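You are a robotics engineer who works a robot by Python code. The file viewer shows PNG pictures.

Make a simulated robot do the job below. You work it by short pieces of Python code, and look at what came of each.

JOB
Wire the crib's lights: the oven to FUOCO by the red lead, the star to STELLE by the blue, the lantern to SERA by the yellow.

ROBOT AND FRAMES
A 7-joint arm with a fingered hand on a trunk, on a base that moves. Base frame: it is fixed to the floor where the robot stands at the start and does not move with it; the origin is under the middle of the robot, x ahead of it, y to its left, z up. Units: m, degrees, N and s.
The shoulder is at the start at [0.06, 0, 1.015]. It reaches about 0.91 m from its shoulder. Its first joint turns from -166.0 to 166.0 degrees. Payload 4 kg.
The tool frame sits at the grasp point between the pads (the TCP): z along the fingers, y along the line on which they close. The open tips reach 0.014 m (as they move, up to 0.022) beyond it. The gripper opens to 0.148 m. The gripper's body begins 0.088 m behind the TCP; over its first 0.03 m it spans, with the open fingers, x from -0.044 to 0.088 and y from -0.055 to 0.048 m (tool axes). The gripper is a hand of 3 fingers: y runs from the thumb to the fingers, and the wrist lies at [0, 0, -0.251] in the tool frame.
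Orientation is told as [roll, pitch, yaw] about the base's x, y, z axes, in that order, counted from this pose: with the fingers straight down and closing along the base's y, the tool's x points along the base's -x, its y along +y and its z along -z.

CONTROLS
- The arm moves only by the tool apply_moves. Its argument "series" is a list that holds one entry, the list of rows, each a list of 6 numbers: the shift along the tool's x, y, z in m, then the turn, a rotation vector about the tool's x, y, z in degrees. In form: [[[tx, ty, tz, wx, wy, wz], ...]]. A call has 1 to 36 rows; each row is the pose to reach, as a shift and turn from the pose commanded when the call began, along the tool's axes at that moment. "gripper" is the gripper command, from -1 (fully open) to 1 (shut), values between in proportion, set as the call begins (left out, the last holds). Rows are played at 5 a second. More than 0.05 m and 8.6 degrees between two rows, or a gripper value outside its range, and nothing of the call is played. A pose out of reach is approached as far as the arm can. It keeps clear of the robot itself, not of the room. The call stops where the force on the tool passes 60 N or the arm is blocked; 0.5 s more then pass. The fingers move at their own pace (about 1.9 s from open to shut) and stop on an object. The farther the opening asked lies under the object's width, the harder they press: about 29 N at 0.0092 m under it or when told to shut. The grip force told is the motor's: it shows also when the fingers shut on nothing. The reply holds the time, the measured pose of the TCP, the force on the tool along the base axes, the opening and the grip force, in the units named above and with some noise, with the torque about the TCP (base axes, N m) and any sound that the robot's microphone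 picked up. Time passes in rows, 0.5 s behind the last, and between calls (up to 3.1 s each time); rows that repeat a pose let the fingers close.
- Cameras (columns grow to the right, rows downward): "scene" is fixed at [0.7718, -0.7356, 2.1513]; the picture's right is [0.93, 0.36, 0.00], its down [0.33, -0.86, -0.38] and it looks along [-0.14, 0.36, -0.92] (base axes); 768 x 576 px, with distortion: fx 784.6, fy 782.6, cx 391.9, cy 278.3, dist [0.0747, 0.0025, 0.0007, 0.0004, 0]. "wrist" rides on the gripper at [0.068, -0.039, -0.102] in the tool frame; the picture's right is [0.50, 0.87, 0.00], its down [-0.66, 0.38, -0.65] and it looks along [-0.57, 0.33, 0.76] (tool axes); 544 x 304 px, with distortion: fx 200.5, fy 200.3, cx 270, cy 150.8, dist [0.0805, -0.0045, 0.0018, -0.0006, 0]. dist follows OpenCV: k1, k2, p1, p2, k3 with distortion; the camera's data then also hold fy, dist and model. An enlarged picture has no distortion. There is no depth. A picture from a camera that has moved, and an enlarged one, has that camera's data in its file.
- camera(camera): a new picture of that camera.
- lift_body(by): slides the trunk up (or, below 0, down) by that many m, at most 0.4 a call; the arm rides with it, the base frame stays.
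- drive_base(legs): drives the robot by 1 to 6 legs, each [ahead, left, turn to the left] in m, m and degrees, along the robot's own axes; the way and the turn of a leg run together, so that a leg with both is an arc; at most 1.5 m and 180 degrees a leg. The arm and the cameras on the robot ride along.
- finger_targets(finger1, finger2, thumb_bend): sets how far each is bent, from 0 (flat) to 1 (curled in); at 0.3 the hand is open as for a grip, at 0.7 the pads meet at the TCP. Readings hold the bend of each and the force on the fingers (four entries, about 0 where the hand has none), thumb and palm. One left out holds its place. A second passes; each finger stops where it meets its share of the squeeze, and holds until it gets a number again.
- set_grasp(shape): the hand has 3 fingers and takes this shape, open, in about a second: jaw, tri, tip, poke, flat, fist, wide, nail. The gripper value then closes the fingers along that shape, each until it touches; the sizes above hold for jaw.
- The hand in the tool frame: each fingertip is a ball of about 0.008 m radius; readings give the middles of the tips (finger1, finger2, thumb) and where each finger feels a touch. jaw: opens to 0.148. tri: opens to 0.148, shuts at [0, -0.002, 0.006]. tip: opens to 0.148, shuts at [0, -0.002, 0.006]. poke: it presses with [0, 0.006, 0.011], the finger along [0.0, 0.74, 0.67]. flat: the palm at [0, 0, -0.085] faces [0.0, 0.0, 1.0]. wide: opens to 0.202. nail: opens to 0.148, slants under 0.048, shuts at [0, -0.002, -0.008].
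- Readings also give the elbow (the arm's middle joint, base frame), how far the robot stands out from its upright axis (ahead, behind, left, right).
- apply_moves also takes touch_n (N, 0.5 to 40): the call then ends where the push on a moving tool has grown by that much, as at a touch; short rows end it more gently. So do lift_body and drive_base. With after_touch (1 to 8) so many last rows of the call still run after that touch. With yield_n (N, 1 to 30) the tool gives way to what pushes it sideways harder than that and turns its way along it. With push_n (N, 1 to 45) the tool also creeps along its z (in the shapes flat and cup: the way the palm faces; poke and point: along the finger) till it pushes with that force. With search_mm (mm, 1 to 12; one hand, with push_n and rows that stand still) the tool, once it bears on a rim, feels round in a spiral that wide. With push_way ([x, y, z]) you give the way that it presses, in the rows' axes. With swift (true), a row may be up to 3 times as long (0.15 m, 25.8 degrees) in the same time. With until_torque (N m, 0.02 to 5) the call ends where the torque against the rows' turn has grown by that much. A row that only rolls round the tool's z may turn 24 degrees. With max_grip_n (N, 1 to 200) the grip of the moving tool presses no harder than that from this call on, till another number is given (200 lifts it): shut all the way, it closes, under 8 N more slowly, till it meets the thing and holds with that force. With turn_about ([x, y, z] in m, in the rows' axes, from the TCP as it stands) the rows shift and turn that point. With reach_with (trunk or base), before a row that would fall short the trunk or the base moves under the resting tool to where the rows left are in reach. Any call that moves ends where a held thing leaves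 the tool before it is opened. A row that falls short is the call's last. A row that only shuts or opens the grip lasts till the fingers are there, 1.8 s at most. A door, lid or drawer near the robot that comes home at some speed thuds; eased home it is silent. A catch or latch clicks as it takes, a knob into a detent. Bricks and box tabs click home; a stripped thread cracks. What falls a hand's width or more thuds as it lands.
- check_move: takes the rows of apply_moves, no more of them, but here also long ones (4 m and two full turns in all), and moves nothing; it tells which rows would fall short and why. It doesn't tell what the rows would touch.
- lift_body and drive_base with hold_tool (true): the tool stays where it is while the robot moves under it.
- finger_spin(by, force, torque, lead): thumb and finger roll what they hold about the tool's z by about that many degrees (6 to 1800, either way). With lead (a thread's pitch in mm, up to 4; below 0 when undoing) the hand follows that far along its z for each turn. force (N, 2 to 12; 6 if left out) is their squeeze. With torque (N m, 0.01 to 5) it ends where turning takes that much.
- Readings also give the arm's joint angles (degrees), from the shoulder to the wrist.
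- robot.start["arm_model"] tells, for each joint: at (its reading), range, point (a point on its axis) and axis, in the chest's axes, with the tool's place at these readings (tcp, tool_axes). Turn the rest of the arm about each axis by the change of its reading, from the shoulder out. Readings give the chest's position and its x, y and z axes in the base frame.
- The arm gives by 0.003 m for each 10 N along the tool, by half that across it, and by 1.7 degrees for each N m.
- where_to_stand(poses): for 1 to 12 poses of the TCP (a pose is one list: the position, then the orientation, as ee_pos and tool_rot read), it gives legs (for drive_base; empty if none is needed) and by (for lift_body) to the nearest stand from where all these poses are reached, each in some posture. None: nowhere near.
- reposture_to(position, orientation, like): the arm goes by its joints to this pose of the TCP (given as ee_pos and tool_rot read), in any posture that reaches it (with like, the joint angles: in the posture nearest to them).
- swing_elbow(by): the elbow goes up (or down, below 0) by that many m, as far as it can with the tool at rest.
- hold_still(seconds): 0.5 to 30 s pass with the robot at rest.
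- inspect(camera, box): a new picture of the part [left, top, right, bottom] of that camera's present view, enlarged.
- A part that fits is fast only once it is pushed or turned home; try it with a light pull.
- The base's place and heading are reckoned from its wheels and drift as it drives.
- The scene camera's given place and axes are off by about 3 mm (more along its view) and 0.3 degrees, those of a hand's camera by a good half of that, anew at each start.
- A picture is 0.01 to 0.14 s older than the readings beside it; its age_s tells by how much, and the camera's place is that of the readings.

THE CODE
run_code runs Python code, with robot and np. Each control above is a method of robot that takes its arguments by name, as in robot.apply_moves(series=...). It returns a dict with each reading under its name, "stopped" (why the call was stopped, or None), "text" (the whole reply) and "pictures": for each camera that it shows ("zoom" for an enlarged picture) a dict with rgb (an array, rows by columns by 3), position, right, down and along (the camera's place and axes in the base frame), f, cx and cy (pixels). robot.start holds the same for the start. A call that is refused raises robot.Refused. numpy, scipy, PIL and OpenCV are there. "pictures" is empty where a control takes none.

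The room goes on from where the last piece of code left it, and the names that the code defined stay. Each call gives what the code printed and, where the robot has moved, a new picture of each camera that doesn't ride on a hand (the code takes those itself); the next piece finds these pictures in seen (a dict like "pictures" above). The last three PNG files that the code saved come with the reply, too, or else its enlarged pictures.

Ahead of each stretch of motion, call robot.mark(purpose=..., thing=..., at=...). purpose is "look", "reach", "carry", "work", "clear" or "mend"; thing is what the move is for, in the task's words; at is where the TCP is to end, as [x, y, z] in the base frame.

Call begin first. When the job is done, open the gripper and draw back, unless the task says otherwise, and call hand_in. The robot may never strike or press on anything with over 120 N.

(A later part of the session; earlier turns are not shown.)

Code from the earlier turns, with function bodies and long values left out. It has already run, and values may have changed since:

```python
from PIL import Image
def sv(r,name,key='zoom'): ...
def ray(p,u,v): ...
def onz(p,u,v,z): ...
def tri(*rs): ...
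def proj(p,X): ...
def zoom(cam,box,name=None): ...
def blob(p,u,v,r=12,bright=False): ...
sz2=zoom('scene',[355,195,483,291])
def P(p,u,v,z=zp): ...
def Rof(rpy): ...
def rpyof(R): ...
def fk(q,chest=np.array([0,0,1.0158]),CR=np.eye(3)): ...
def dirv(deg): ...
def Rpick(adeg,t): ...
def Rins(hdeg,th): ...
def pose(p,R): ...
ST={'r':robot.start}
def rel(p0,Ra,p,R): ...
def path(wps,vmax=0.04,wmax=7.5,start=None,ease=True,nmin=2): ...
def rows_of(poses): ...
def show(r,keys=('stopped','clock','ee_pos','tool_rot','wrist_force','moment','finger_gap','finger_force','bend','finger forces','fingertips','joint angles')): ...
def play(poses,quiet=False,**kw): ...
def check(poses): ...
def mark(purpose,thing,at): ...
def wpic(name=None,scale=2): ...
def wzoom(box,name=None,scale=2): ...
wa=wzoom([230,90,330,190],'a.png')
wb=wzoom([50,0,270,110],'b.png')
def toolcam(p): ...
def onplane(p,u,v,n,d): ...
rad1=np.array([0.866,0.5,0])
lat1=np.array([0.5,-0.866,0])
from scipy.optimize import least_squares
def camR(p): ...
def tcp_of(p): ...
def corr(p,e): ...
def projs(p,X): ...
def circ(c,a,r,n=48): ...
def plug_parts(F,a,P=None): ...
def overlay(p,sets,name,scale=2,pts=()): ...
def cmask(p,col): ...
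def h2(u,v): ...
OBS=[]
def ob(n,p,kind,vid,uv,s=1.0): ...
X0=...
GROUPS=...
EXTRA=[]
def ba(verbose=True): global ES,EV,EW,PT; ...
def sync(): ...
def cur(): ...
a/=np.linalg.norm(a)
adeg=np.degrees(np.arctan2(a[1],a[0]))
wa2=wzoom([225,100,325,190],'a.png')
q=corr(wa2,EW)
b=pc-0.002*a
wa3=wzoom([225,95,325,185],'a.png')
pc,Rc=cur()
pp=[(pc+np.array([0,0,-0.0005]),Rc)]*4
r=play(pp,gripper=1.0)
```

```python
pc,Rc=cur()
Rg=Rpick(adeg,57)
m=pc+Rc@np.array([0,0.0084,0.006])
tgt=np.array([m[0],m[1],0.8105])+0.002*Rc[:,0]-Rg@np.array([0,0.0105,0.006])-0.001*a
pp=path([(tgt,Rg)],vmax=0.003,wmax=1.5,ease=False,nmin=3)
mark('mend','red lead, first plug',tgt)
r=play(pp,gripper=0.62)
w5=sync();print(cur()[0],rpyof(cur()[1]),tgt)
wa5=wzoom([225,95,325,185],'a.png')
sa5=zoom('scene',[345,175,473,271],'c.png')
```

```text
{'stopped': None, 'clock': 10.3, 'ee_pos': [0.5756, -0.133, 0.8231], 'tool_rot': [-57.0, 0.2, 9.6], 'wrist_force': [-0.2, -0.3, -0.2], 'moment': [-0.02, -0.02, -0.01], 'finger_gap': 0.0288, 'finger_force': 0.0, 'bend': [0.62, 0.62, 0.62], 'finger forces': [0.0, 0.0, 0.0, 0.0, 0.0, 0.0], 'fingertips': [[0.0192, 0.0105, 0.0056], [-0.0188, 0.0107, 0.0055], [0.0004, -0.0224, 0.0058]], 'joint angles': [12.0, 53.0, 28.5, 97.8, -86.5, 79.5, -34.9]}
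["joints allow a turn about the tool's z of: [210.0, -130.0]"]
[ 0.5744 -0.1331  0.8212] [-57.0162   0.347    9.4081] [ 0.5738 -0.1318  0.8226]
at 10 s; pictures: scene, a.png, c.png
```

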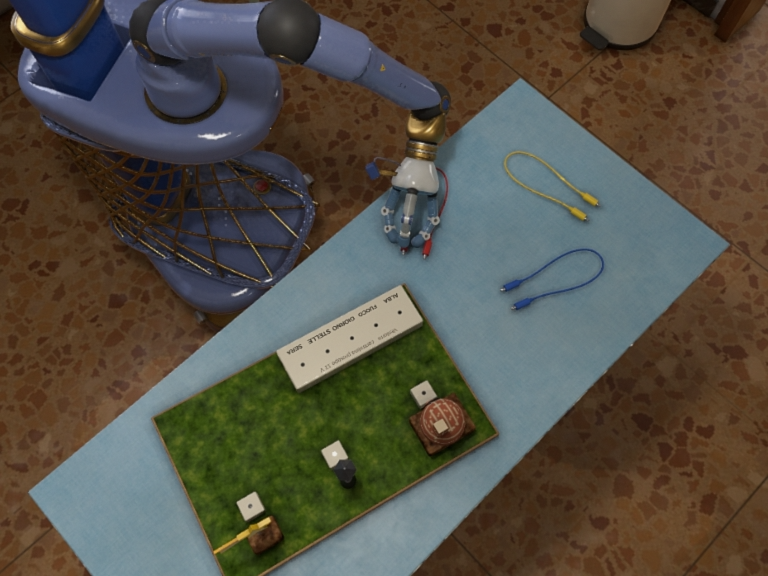

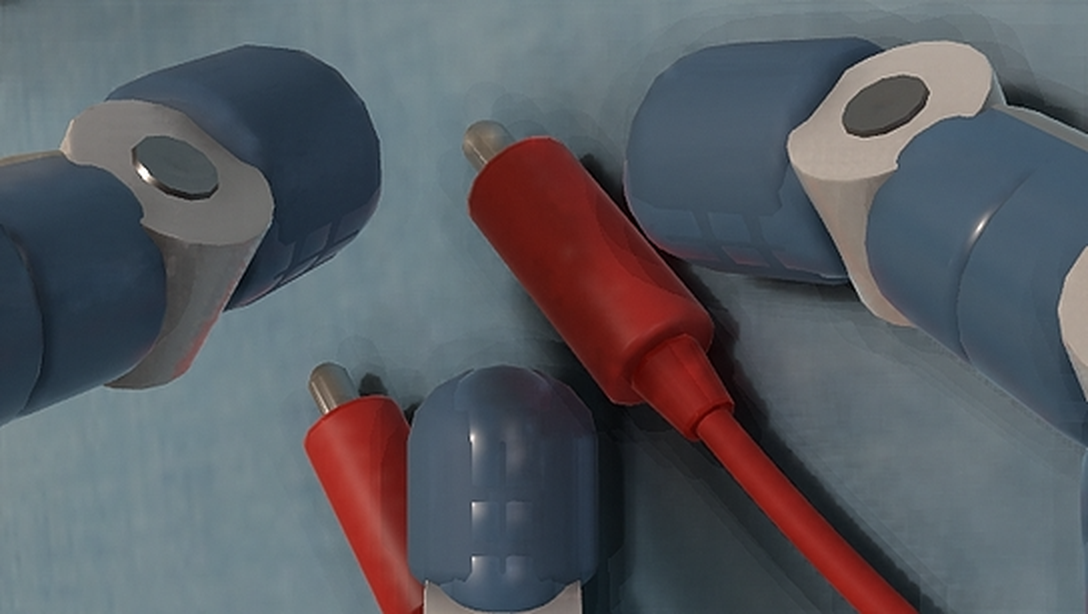

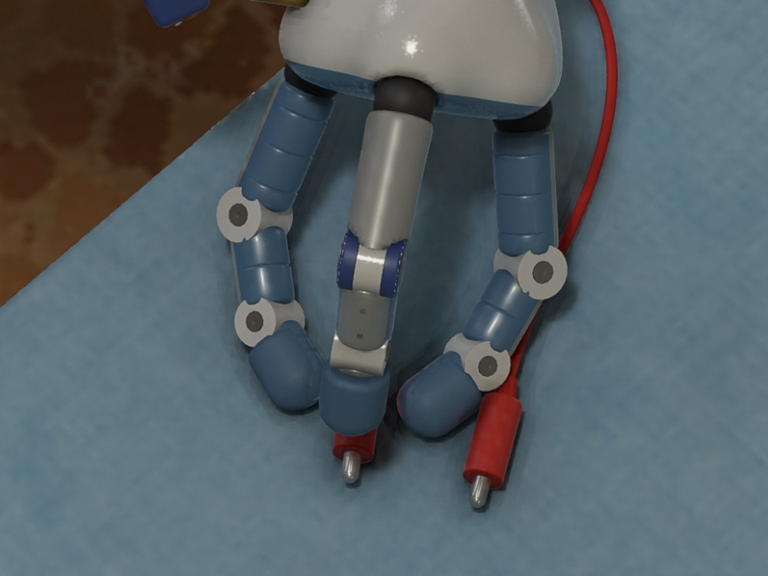

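```python
pc,Rc=cur()
q=corr(wa5,EW)
T=onz(q,*h2(487,143),0.8049);E=onz(q,*h2(711,421),0.8049)
m=pc+Rc@np.array([0,0.0106,0.006])
print(T,E,np.degrees(np.arctan2(*(T-E)[1::-1])),'axial',(T-m)@a,'lat',(T-m)@Rc[:,0],(E-m)@Rc[:,0],m)
G=T-0.0275*(T-E)/np.linalg.norm(T-E)
d=G-0.0013*a-m;d[2]=0;print(d)
b=pc+d
pp=[(b+np.array([0,0,-dz]),Rc) for dz in (0.0005,0.0015,0.0025,0.0035,0.0045,0.0055,0.0065,0.0075)]
r=play(pp,gripper=0.715,touch_n=2.0)
sync();pc,Rc=cur();print(pc)
r=play([(pc+np.array([0,0,-0.0005]),Rc)]*4,gripper=0.835,max_grip_n=7)
w6=sync();print(cur()[0],rpyof(cur()[1]))
wa6=wzoom([225,95,325,185],'a.png')
sa6=zoom('scene',[345,175,473,271],'c.png')
```

```text
[ 0.5802 -0.1597  0.8049] [ 0.5702 -0.1181  0.8049] -76.50939034114863 axial 0.027955778867423432 lat -0.001398340687056112 0.001645436811772201 [ 0.5742 -0.1323  0.809 ]
[-0.0007  0.0007  0.    ]
{'stopped': "stopped in row 4: the force on the tool changed by as much as was asked; the commanded pose now lies on the row's line, as far along as the tool got", 'clock': 11.7, 'ee_pos': [0.5734, -0.1321, 0.8202], 'tool_rot': [-57.0, 0.2, 9.6], 'wrist_force': [0.1, 1.1, -0.6], 'moment': [0.02, -0.02, 0.03], 'finger_gap': 0.0213, 'finger_force': 0.1, 'bend': [0.64, 0.64, 0.65], 'finger forces': [0.1, 0.0, 0.0, 0.1, 0.1, 0.0], 'fingertips': [[0.0168, 0.0094, 0.006], [-0.0176, 0.009, 0.0063], [-0.0004, -0.0188, 0.0055]], 'joint angles': [11.8, 53.1, 28.3, 98.0, -86.5, 79.5, -34.6]}
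["joints allow a turn about the tool's z of: [210.0, -130.0]", "stopped in row 4: the force on the tool changed by as much as was asked; the commanded pose now lies on the row's line, as far along as the tool got"]
[ 0.5727 -0.131   0.82  ]
{'stopped': None, 'clock': 12.9, 'ee_pos': [0.5734, -0.132, 0.8205], 'tool_rot': [-57.0, 0.2, 9.6], 'wrist_force': [0.3, 0.1, 0.8], 'moment': [-0.01, 0.02, -0.03], 'finger_gap': 0.0109, 'finger_force': 0.0, 'bend': [0.66, 0.66, 0.67], 'finger forces': [0.4, 0.6, 0.0, 0.0, 0.1, 0.0], 'fingertips': [[0.0134, 0.0076, 0.0062], [-0.0135, 0.0079, 0.007], [0.0006, -0.0134, 0.0057]], 'joint angles': [11.8, 53.0, 28.4, 98.0, -86.5, 79.5, -34.6]}
['mean force: [-0.13, 0.48, 0.39]', 'touch: [[0.0061, 0.0103, 0.008], [-0.0066, 0.0092, 0.0081], -]', "joints allow a turn about the tool's z of: [210.0, -130.0]"]
[ 0.5727 -0.1308  0.8203] [-56.9701   0.227    9.4263]
at 13 s; pictures: scene, a.png, c.png
```

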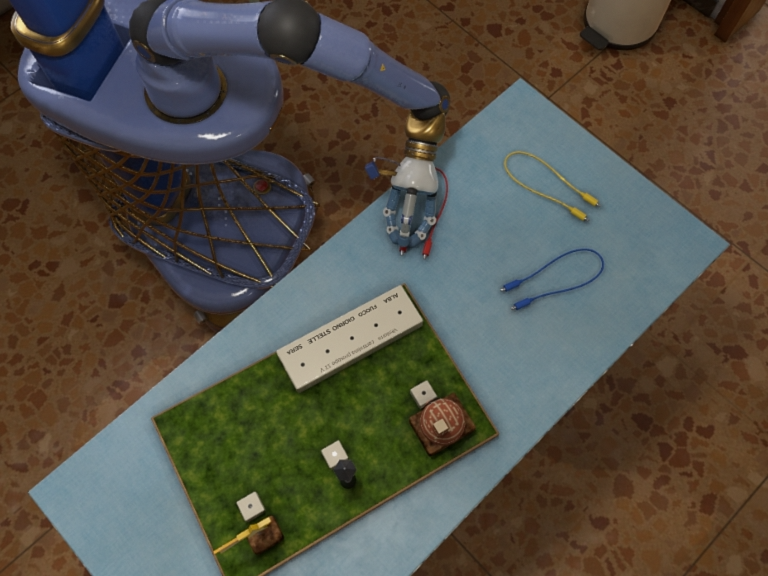

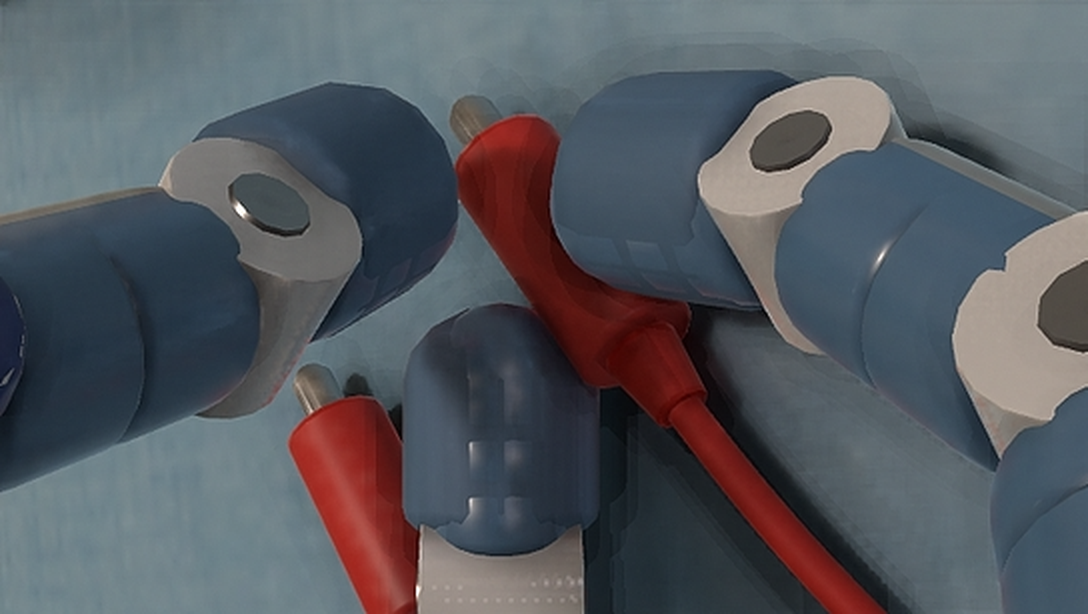

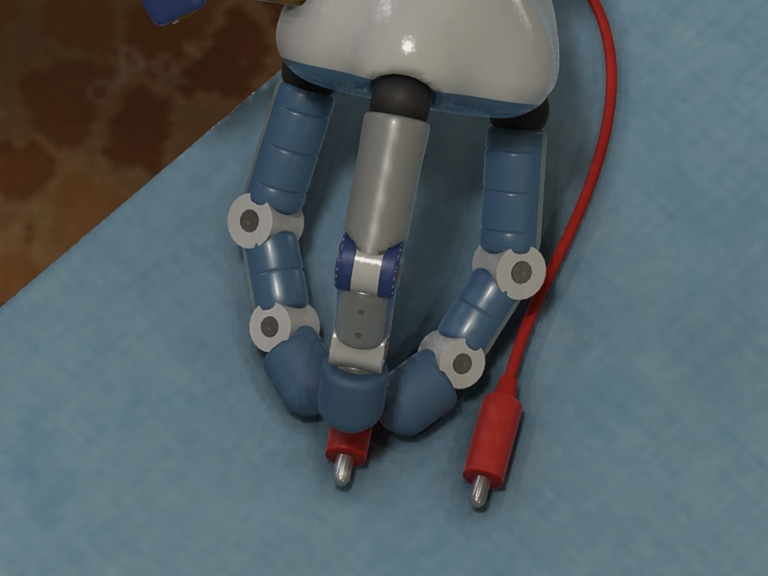

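```python
pc,Rc=cur()
pp=[(pc+np.array([0,0,-dz]),Rc) for dz in (0.0015,0.003,0.004,0.004,0.004)]
r=play(pp)
wa7=wzoom([225,95,325,185],'b.png')
def ft(**kw):
    r=robot.finger_targets(**kw);ST['r']=r;show(r);return r
r=ft(finger1=0.69,finger2=0.69)
w8=sync();print(cur()[0],rpyof(cur()[1]))
wa8=wzoom([225,95,325,185],'a.png')
sa8=zoom('scene',[345,175,473,271],'c.png')
```

```text
{'stopped': None, 'clock': 14.4, 'ee_pos': [0.5748, -0.1326, 0.8165], 'tool_rot': [-57.1, 0.2, 9.3], 'wrist_force': [-1.4, -0.2, 4.0], 'moment': [-0.02, 0.01, 0.0], 'finger_gap': 0.0121, 'finger_force': 0.1, 'bend': [0.67, 0.67, 0.67], 'finger forces': [3.3, 2.4, 0.0, 0.0, 0.0, 0.0], 'fingertips': [[0.0122, 0.0058, 0.0058], [-0.0123, 0.006, 0.0051], [0.0006, -0.0134, 0.0057]], 'joint angles': [11.6, 53.7, 28.0, 97.5, -86.7, 79.5, -34.4]}
['mean force: [-1.12, -0.4, 3.54]', 'touch: [[0.0098, 0.0084, 0.008], [-0.0093, 0.0102, 0.0077], -]', "joints allow a turn about the tool's z of: [200.0, -130.0]"]
{'stopped': None, 'clock': 15.3, 'ee_pos': [0.5737, -0.1308, 0.8164], 'tool_rot': [-57.0, 0.1, 9.5], 'wrist_force': [0.6, 1.8, 4.2], 'moment': [0.03, -0.02, 0.03], 'finger_gap': 0.0084, 'finger_force': 3.0, 'bend': [0.66, 0.67, 0.67], 'finger forces': [2.7, 4.0, 0.1, 0.0, 0.0, 0.1], 'fingertips': [[0.0138, 0.0038, 0.0075], [-0.011, 0.0047, 0.0073], [0.0006, -0.0134, 0.0057]], 'joint angles': [11.6, 53.7, 28.1, 97.6, -86.7, 79.4, -34.3]}
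['mean force: [-0.35, 0.63, 3.79]', 'touch: [[0.0067, 0.0064, 0.0066], [-0.0078, 0.0074, 0.0091], -]']
[ 0.574  -0.1308  0.816 ] [-57.0444   0.1786   9.5656]
at 15 s; pictures: scene, b.png, a.png, c.png
```

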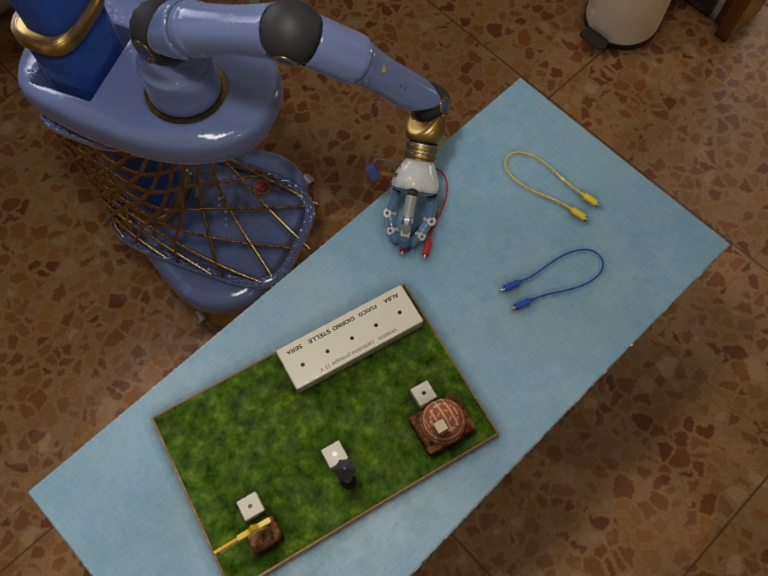

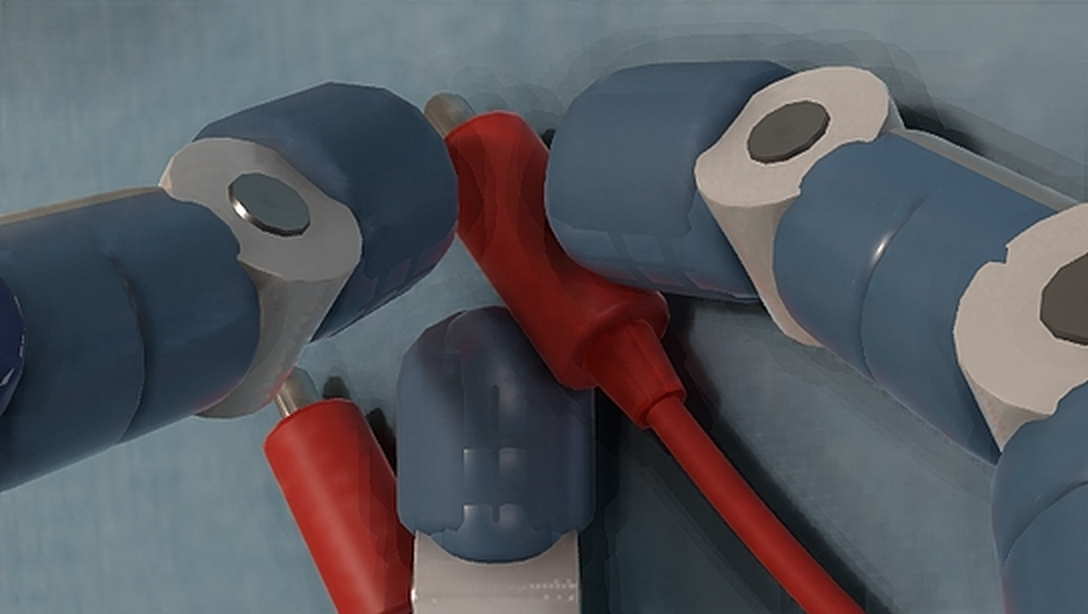

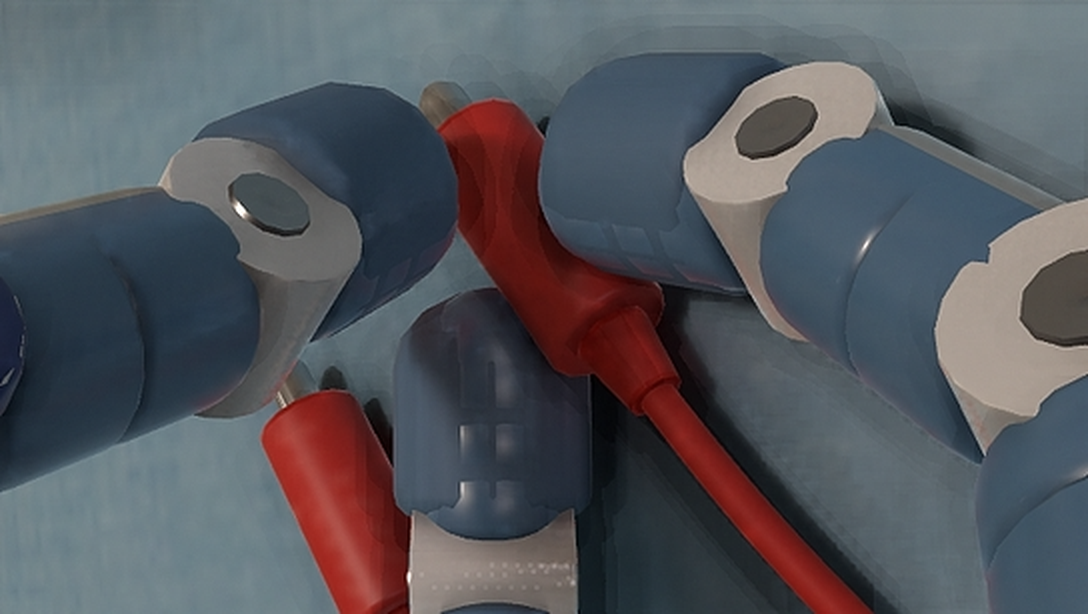

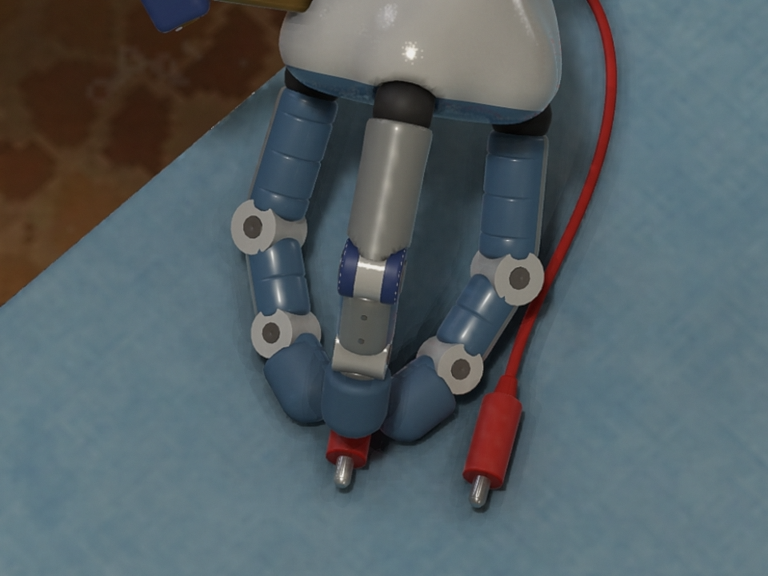

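```python
pc,Rc=cur()
pp=[(pc+np.array([0,0,dz]),Rc) for dz in (0.004,0.011,0.019,0.027,0.033)]
mark('carry','red lead, first plug',pp[-1][0])
r=play(pp)
w9=sync();print(cur()[0],rpyof(cur()[1]))
wa9=wzoom([225,95,325,185],'a.png')
sa9=zoom('scene',[345,175,473,271],'c.png')
```

```text
{'stopped': 'stopped in row 5: the held thing left the tool; the commanded pose is now the measured one', 'clock': 16.7, 'ee_pos': [0.5737, -0.1309, 0.8359], 'tool_rot': [-57.0, 0.2, 9.5], 'wrist_force': [-0.8, 0.3, -0.1], 'moment': [0.01, 0.01, 0.01], 'finger_gap': 0.0075, 'finger_force': 0.1, 'bend': [0.67, 0.68, 0.67], 'finger forces': [0.0, 0.1, 0.0, 0.0, 0.0, 0.0], 'fingertips': [[0.0097, 0.0063, 0.0069], [-0.008, 0.008, 0.0056], [0.0006, -0.0134, 0.0057]], 'joint angles': [11.8, 50.9, 28.4, 98.3, -85.1, 79.6, -36.2]}
["joints allow a turn about the tool's z of: [210.0, -130.0]", 'stopped in row 5: the held thing left the tool; the commanded pose is now the measured one']
[ 0.5725 -0.1306  0.8358] [-57.0629   0.2583   9.2987]
at 17 s; pictures: scene, a.png, c.png
```

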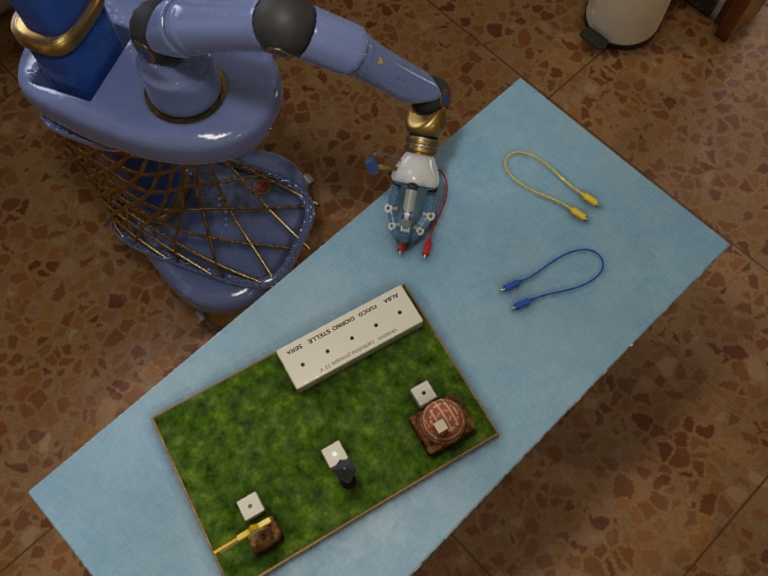

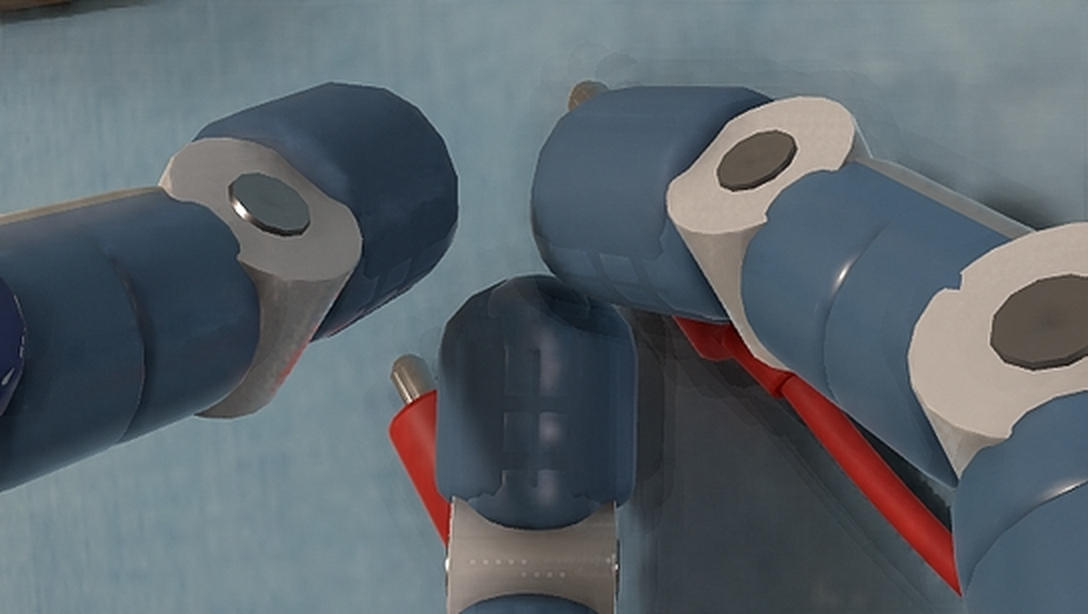

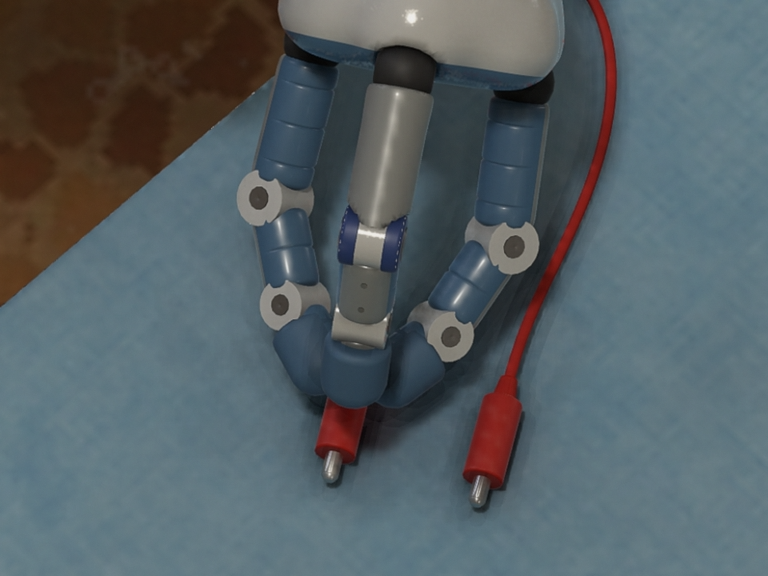

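```python
def intool(p,uv,x):
    return onplane(corr(toolcam(p),EW),*uv,[1,0,0],x)
t=np.radians(57);upT=np.array([0,-np.sin(t),-np.cos(t)]);aT=np.array([0,-np.cos(t),np.sin(t)])
for nm,p,Tuv,Euv,tips in [('wa6',wa6,(472,117),(686,410),[[0.0134,0.0076,0.0062],[-0.0135,0.0079,0.007]]),('wa7',wa7,(447,113),(665,410),[[0.0122,0.0058,0.0058],[-0.0123,0.006,0.0051]]),('wa8',wa8,(441,102),(660,397),[[0.0138,0.0038,0.0075],[-0.011,0.0047,0.0073]])]:
    m=np.mean(tips,0)
    for x in (m[0]-0.001,m[0],m[0]+0.001):
        T=intool(p,h2(*Tuv),x);E=intool(p,h2(*Euv),x)
        print(nm,round(x,4),'T up,ax',round((T-m)@upT,4),round((T-m)@aT,4),'E',round((E-m)@upT,4),round((E-m)@aT,4),'len',round(np.linalg.norm(T-E),4))
wz=wzoom([255,125,305,175],'a.png',scale=2)
sz=zoom('scene',[385,205,435,262],'b.png')
```

```text
wa6 -0.001 T up,ax -0.0062 0.0298 E -0.0078 -0.0132 len 0.0431
wa6 -0.0 T up,ax -0.0047 0.0285 E -0.0063 -0.014 len 0.0424
wa6 0.001 T up,ax -0.0032 0.0271 E -0.0048 -0.0147 len 0.0418
wa7 -0.001 T up,ax -0.0047 0.0299 E -0.007 -0.013 len 0.043
wa7 -0.0 T up,ax -0.0033 0.0286 E -0.0055 -0.0138 len 0.0424
wa7 0.001 T up,ax -0.0019 0.0272 E -0.0041 -0.0145 len 0.0418
wa8 0.0004 T up,ax -0.0032 0.0272 E -0.0057 -0.0151 len 0.0424
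wa8 0.0014 T up,ax -0.0018 0.0259 E -0.0043 -0.0158 len 0.0418
wa8 0.0024 T up,ax -0.0003 0.0245 E -0.0028 -0.0166 len 0.0412
at 17 s; pictures: a.png, b.png
```

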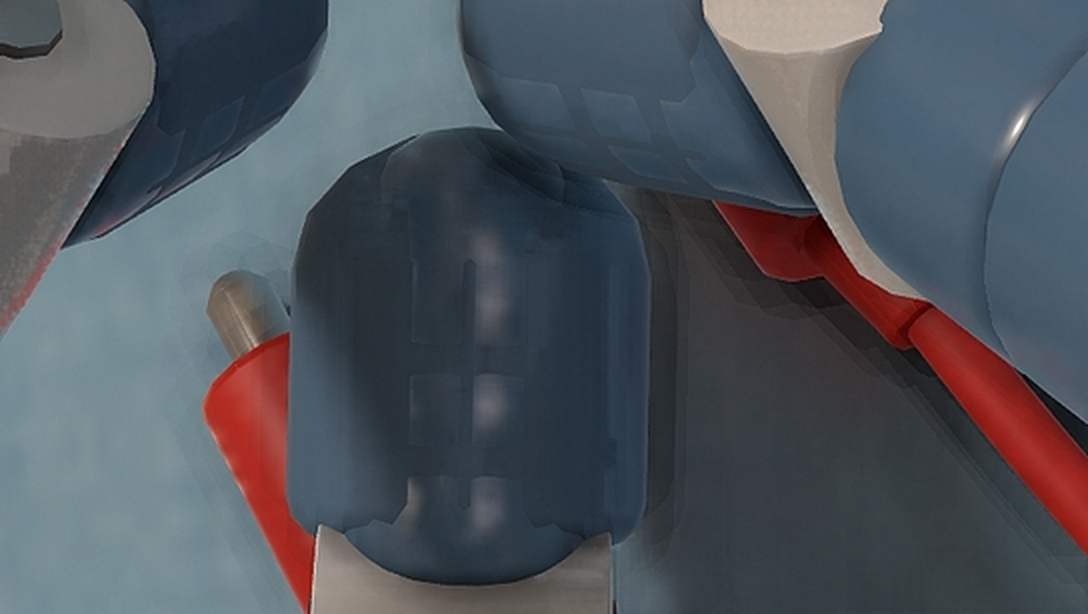

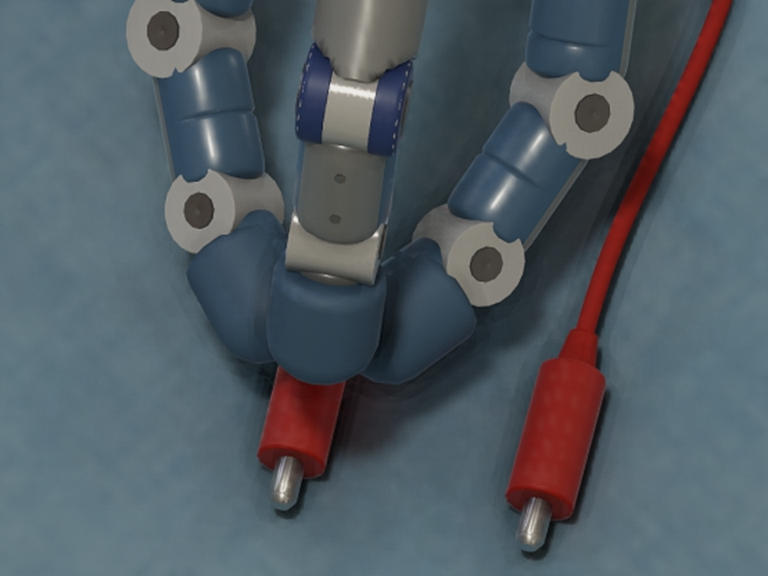

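```python
pc,Rc=cur()
tgt=np.array([0.572,-0.137,0.86]);Rv=Rpick(adeg,0)
pp=path([(tgt,Rv)])
mark('mend','red lead, first plug',tgt)
r=play(pp)
r=robot.set_grasp(shape='nail');ST['r']=r;show(r)
wn0=wpic('a.png')
pc,Rc=cur()
tgt=np.array([0.572,-0.137,0.84])
pp=path([(tgt,Rv)],vmax=0.003,ease=False)
r=play(pp,gripper=0.62)
wn1=sync()
Image.fromarray(wn1['rgb']).resize((1088,608),Image.LANCZOS).save('b.png')
wn2=wzoom([215,95,335,205],'c.png')
```

```text
{'stopped': None, 'clock': 18.9, 'ee_pos': [0.5725, -0.138, 0.8604], 'tool_rot': [-0.1, 0.1, 10.0], 'wrist_force': [-0.1, -0.4, 0.0], 'moment': [0.01, -0.04, 0.03], 'finger_gap': 0.0075, 'finger_force': 0.1, 'bend': [0.67, 0.68, 0.67], 'finger forces': [0.0, 0.0, 0.0, 0.0, 0.0, 0.1], 'fingertips': [[0.0097, 0.0063, 0.0069], [-0.008, 0.008, 0.0056], [0.0006, -0.0134, 0.0057]], 'joint angles': [47.6, 50.8, 53.9, 83.9, -42.7, 67.4, -87.1]}
["joints allow a turn about the tool's z of: [320.0, -100.0]"]
{'stopped': None, 'clock': 19.8, 'ee_pos': [0.5724, -0.1382, 0.8603], 'tool_rot': [-0.1, 0.1, 9.9], 'wrist_force': [0.1, 0.3, 0.5], 'moment': [-0.01, 0.0, 0.02], 'finger_gap': 0.1388, 'finger_force': 0.0, 'bend': [0.32, 0.31, 0.33], 'finger forces': [0.0, 0.1, 0.1, 0.1, 0.0, 0.1], 'fingertips': [[0.0679, 0.0383, 0.0071], [-0.0692, 0.0396, 0.007], [0.0, -0.0786, 0.0073]], 'joint angles': [47.6, 50.8, 53.9, 83.9, -42.7, 67.3, -87.0]}
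{'stopped': None, 'clock': 21.9, 'ee_pos': [0.5723, -0.1365, 0.8408], 'tool_rot': [0.1, -0.1, 9.6], 'wrist_force': [-0.5, 0.5, -0.9], 'moment': [0.0, 0.01, 0.0], 'finger_gap': 0.0441, 'finger_force': 0.1, 'bend': [0.66, 0.66, 0.46], 'finger forces': [0.0, 0.1, 0.0, 0.1, 0.0, 0.0], 'fingertips': [[0.0205, 0.0115, -0.0076], [-0.0193, 0.0112, -0.0081], [-0.0002, -0.031, -0.008]], 'joint angles': [47.3, 51.9, 52.6, 85.3, -43.7, 64.7, -85.8]}
["joints allow a turn about the tool's z of: [320.0, -100.0]"]
at 22 s; pictures: scene, a.png, b.png, c.png
```

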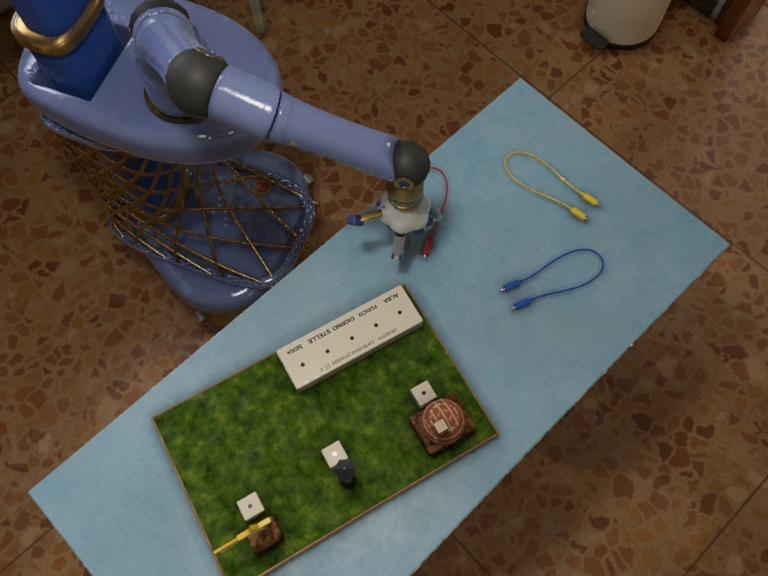

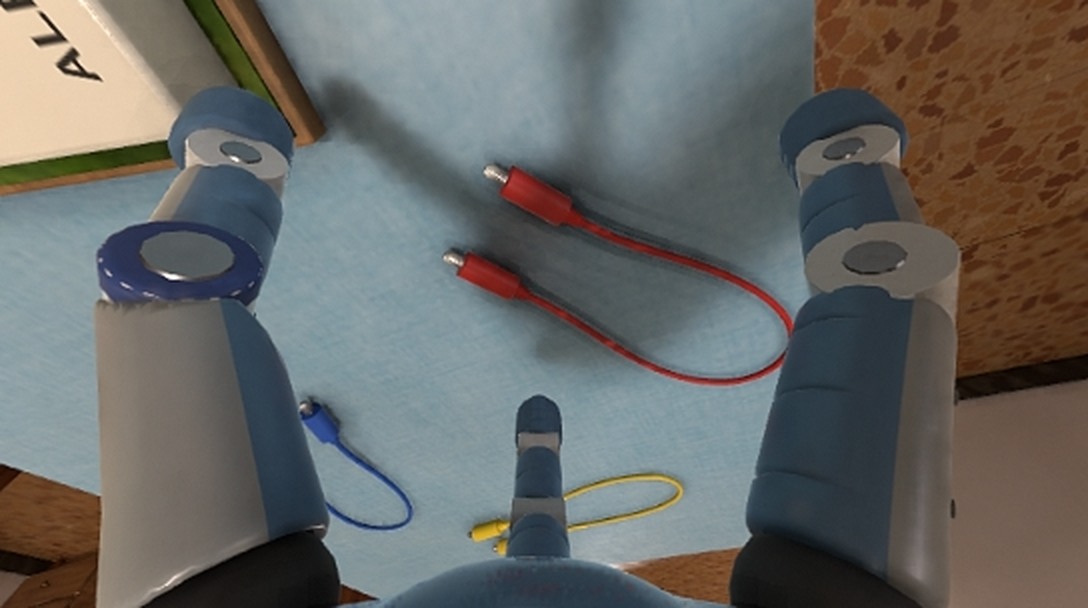

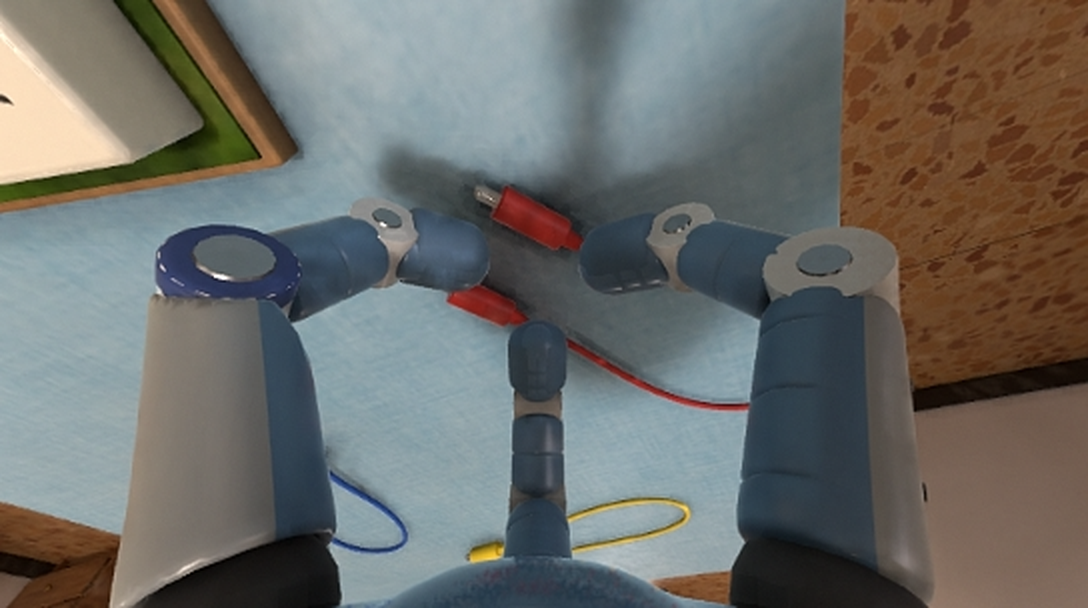

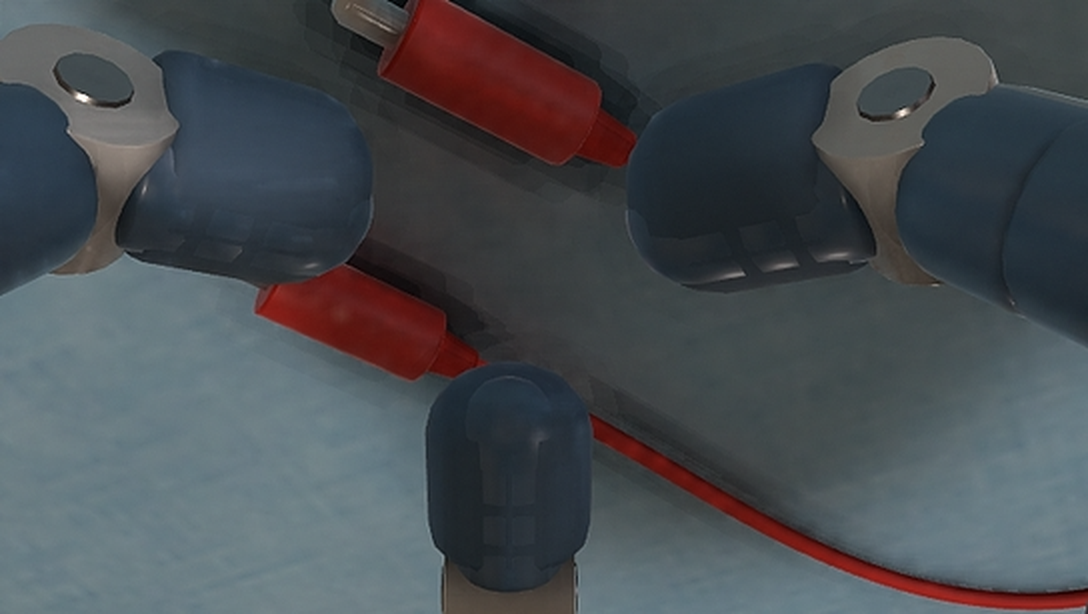

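```python
tw=corr(toolcam(wn1),EW);ta=corr(toolcam(wn2),EW)
for off in (0.007,0.008,0.009):
  for n,p,uv in [('DIP',ta,h2(895,93)),('PIP',tw,h2(824,259))]:
    X=onplane(p,*uv,lat1,off);print(off,'f1',n,round(X@rad1,4),round(X[2],4),end=' | ')
  for n,p,uv in [('DIP',ta,h2(93,80)),('PIP',tw,h2(233,258))]:
    X=onplane(p,*uv,[1,0,0],off);print('th',n,round(-X[1],4),round(X[2],4),end=' | ')
  print()
wn3=wzoom([215,75,315,175],'a.png')
print(cur())
```

```text
0.007 f1 DIP 0.0439 -0.0121 | 0.007 f1 PIP 0.062 -0.0409 | th DIP 0.0463 -0.0117 | th PIP 0.0635 -0.0415 | 
0.008 f1 DIP 0.0439 -0.0135 | 0.008 f1 PIP 0.0617 -0.0419 | th DIP 0.0462 -0.0131 | th PIP 0.0631 -0.0425 | 
0.009 f1 DIP 0.0438 -0.015 | 0.009 f1 PIP 0.0613 -0.0429 | th DIP 0.046 -0.0146 | th PIP 0.0627 -0.0434 | 
(array([ 0.5719, -0.1369,  0.8416]), array([[-0.986 , -0.167 , -0.0012],
       [-0.167 ,  0.986 ,  0.0005],
       [ 0.0011,  0.0006, -1.    ]]))
at 22 s; pictures: a.png
```

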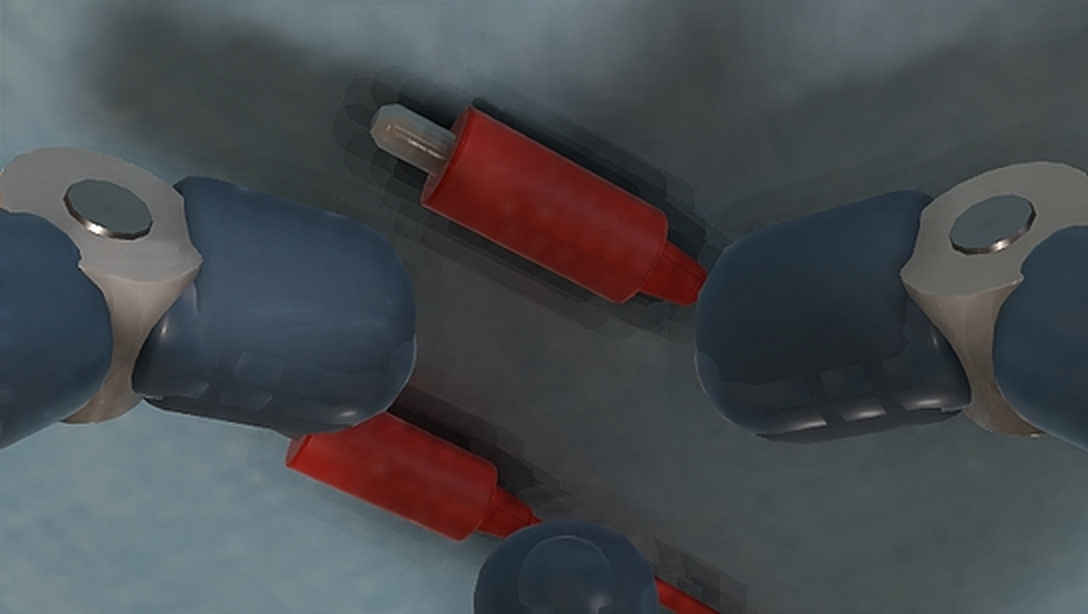

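```python
for p,v,uv in [(wa3,3,(324,362)),(wa5,5,(329,384)),(wa6,6,(315,385)),(wa9,9,(409,376))]: ob('r2T',p,'w',v,h2(*uv),1.5)
ob('r2T',wn0,'w',10,h2(451,258),0.6);ob('r2E',wn0,'w',10,h2(527,295),0.6)
wn4=wzoom([0,0,180,110],'a.png')
wn5=wzoom([215,120,315,190],'b.png')
wn6=wzoom([120,215,360,304],'c.png')
sn=zoom('scene',[345,175,473,271])
```

```text
at 22 s; pictures: a.png, b.png, c.png
```

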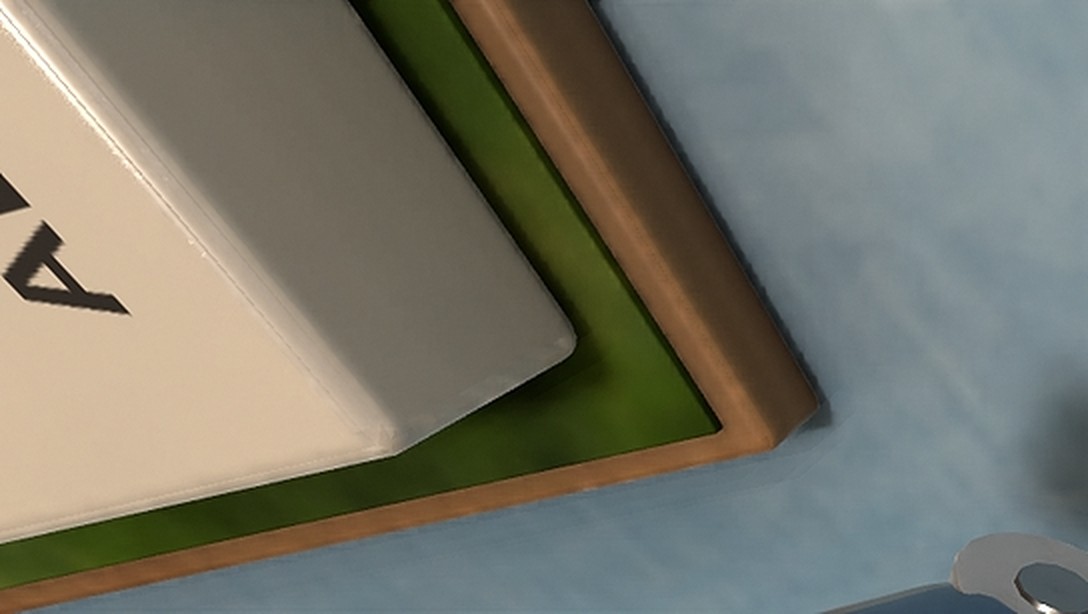

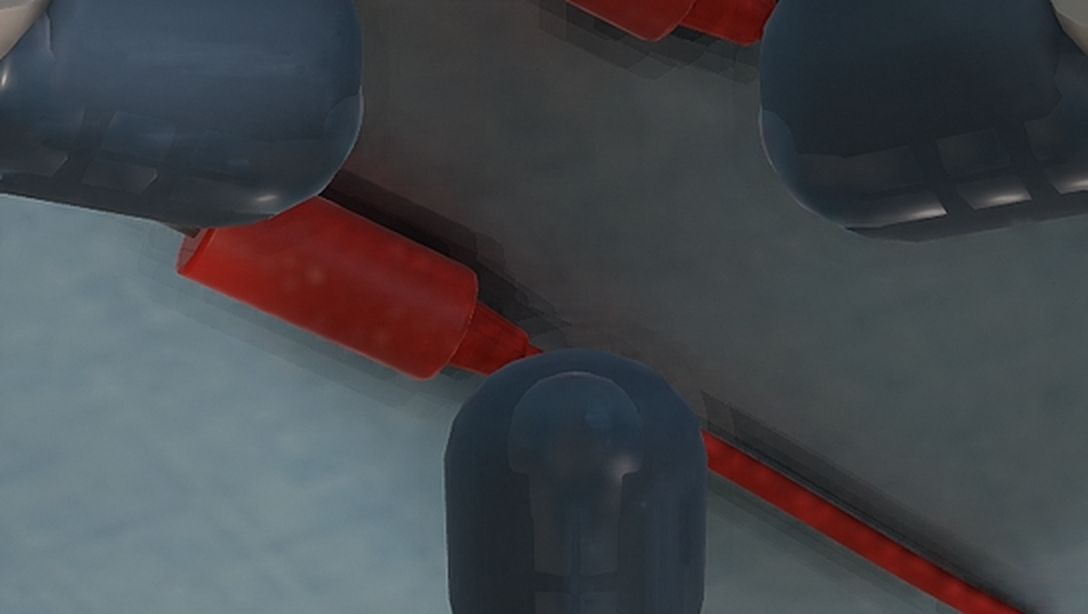

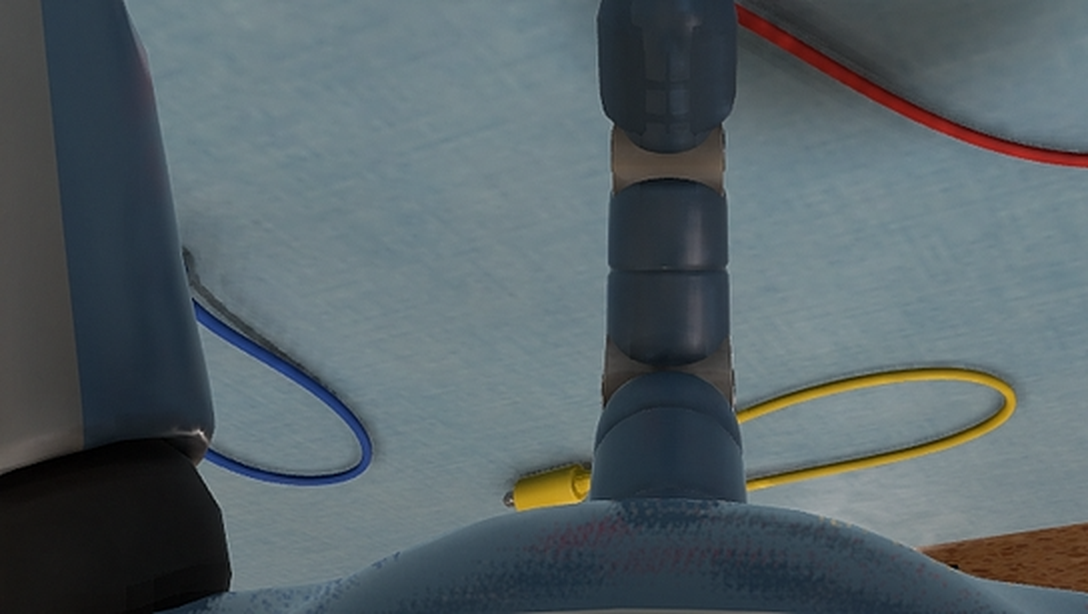

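```python
ob('r2E',wn5,'w',11,h2(521,356),1.5)
X0['rim']=[0.6,-0.225,0.815];X0['foot']=[0.6,-0.22,0.8]
ob('rim',wn4,'w',11,h2(721,431),1.0);ob('rim',wb,'w',1,h2(958,394),1.0);ob('rim',sz2,'s',0,(297,541),1.5)
ob('foot',wn4,'w',11,h2(821,404),1.5);ob('foot',wb,'w',1,h2(1017,417),1.5)
import inspect as _i
PN=[0.0006,0.0012]
def ba(verbose=True):
    global ES,EW,PT,EV
    names=list(X0);vids=sorted({o[3] for o in OBS if o[2]=='w'})
    def un(x):
        return x[:6],x[6:12],{n:x[12+3*i:15+3*i] for i,n in enumerate(names)},{v:x[12+3*len(names)+6*i:18+3*len(names)+6*i] for i,v in enumerate(vids)}
    def res(x):
        es,ew,pt,ev=un(x);out=[]
        for n,p,k,v,uv,s in OBS:
            q=corr(p,es) if k=='s' else corr(p,ew+ev[v])
            out+=list((projs(q,pt[n])[0]-uv)/s)
        out+=list(es/np.array([.003,.003,.006,.005,.005,.005]))+list(ew/np.array([.0017,.0017,.003,.003,.003,.003]))
        for v in vids:out+=list(ev[v]/np.array([PN[0]]*3+[PN[1]]*3))
        for g in GROUPS:
            zz=np.array([pt[n][2] for n in g]);out+=list((zz-zz.mean())/0.0002)
        q=corr(toolcam(wa),ew)
        out.append((projs(q,[-0.019,0.011,0.006])[0][0]-237.8)/2.0)
        for f in EXTRA:out+=list(f(es,ew,pt))
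        return np.array(out)
    x0=np.concatenate([np.zeros(12)]+[X0[n] for n in names]+[np.zeros(6*len(vids))])
    s=least_squares(res,x0,x_scale=0.001);ES,EW,PT,EV=un(s.x)
    C=np.linalg.inv(s.jac.T@s.jac);sd=np.sqrt(np.diag(C))
    if verbose:
        print('cost',2*s.cost,len(s.fun)-len(x0),'ES',ES,'EW',EW,'sdEW',sd[6:12])
        for i,n in enumerate(names):print(n,PT[n],sd[12+3*i:15+3*i])
        for i,o in enumerate(OBS):
            if np.abs(s.fun[2*i:2*i+2]).max()>2:print('big',o[0],o[2],o[3],s.fun[2*i:2*i+2])
ba()
print({k:v[:3] for k,v in EV.items()})
zp=PT['r2T'][2]
q=corr(wn3,EW+EV[11])
T=onz(q,*h2(395,128),zp);E=onz(q,*h2(704,289),zp);print(T,E,np.linalg.norm(T-E))
q0=corr(wn0,EW+EV[10]);print(onz(q0,*h2(491,172),zp),onz(q0,*h2(583,223),zp))
qs=corr(sa9,ES);print(onz(qs,332,475,zp))
a=(T-E)/np.linalg.norm(T-E);print(np.degrees(np.arctan2(a[1],a[0])))
overlay(q,plug_parts(T-0.0075*a,a),'a.png')
```

```text
cost 39.645747523824255 65 ES [ 0.0021  0.0006  0.0036  0.0015  0.0032 -0.0037] EW [ 0.0008 -0.0017  0.0001  0.0024 -0.0003  0.0009] sdEW [0.0005 0.0011 0.0011 0.0017 0.0019 0.0024]
STELLE [ 0.529  -0.3971  0.8445] [0.0013 0.0009 0.0007]
GIORNO [ 0.5592 -0.3598  0.8445] [0.0013 0.0009 0.0007]
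FUOCO [ 0.5894 -0.3224  0.8446] [0.0012 0.0008 0.0007]
ALBA [ 0.6196 -0.285   0.8445] [0.0012 0.0008 0.0007]
SERA [ 0.4987 -0.4345  0.8445] [0.0013 0.001  0.0007]
oven [ 0.7091 -0.4036  0.8365] [0.0014 0.001  0.0009]
lantern [ 0.6076 -0.5532  0.8364] [0.0015 0.0012 0.0009]
star [ 0.5139 -0.6772  0.8364] [0.0016 0.0015 0.0009]
r1T [ 0.5803 -0.1594  0.805 ] [0.0012 0.0008 0.0006]
r2T [ 0.6199 -0.1531  0.8051] [0.0012 0.0008 0.0006]
r1E [ 0.5731 -0.1168  0.805 ] [0.0012 0.0008 0.0006]
r2E [ 0.6131 -0.1105  0.805 ] [0.0012 0.0008 0.0006]
b1T [ 0.7741 -0.162   0.805 ] [0.0015 0.0009 0.0006]
b2T [ 0.8032 -0.1896  0.805 ] [0.0015 0.001  0.0006]
b1E [ 0.8036 -0.1305  0.805 ] [0.0015 0.001  0.0006]
b2E [ 0.8325 -0.1584  0.805 ] [0.0016 0.001  0.0006]
rim [ 0.6046 -0.2217  0.8125] [0.0013 0.0008 0.0008]
foot [ 0.6037 -0.217   0.7983] [0.0016 0.0009 0.0016]
{0: array([ 0.0001,  0.    , -0.0001]), 1: array([-0.0002,  0.001 ,  0.    ]), 2: array([-0.    , -0.0011, -0.0001]), 3: array([0.0003, 0.0004, 0.0001]), 5: array([0.0001, 0.0003, 0.    ]), 6: array([-0.0002, -0.0004, -0.    ]), 9: array([-0.0003,  0.    , -0.    ]), 10: array([-0.0002,  0.0004, -0.0002]), 11: array([ 0.0002, -0.0008,  0.0003])}
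[ 0.573  -0.1619  0.8051] [ 0.5661 -0.1185  0.8051] 0.04391515863050714
[ 0.5733 -0.162   0.8051] [ 0.5662 -0.1181  0.8051]
[ 0.5745 -0.1625  0.8051]
-80.90121937194266
at 22 s; pictures: a.png
```

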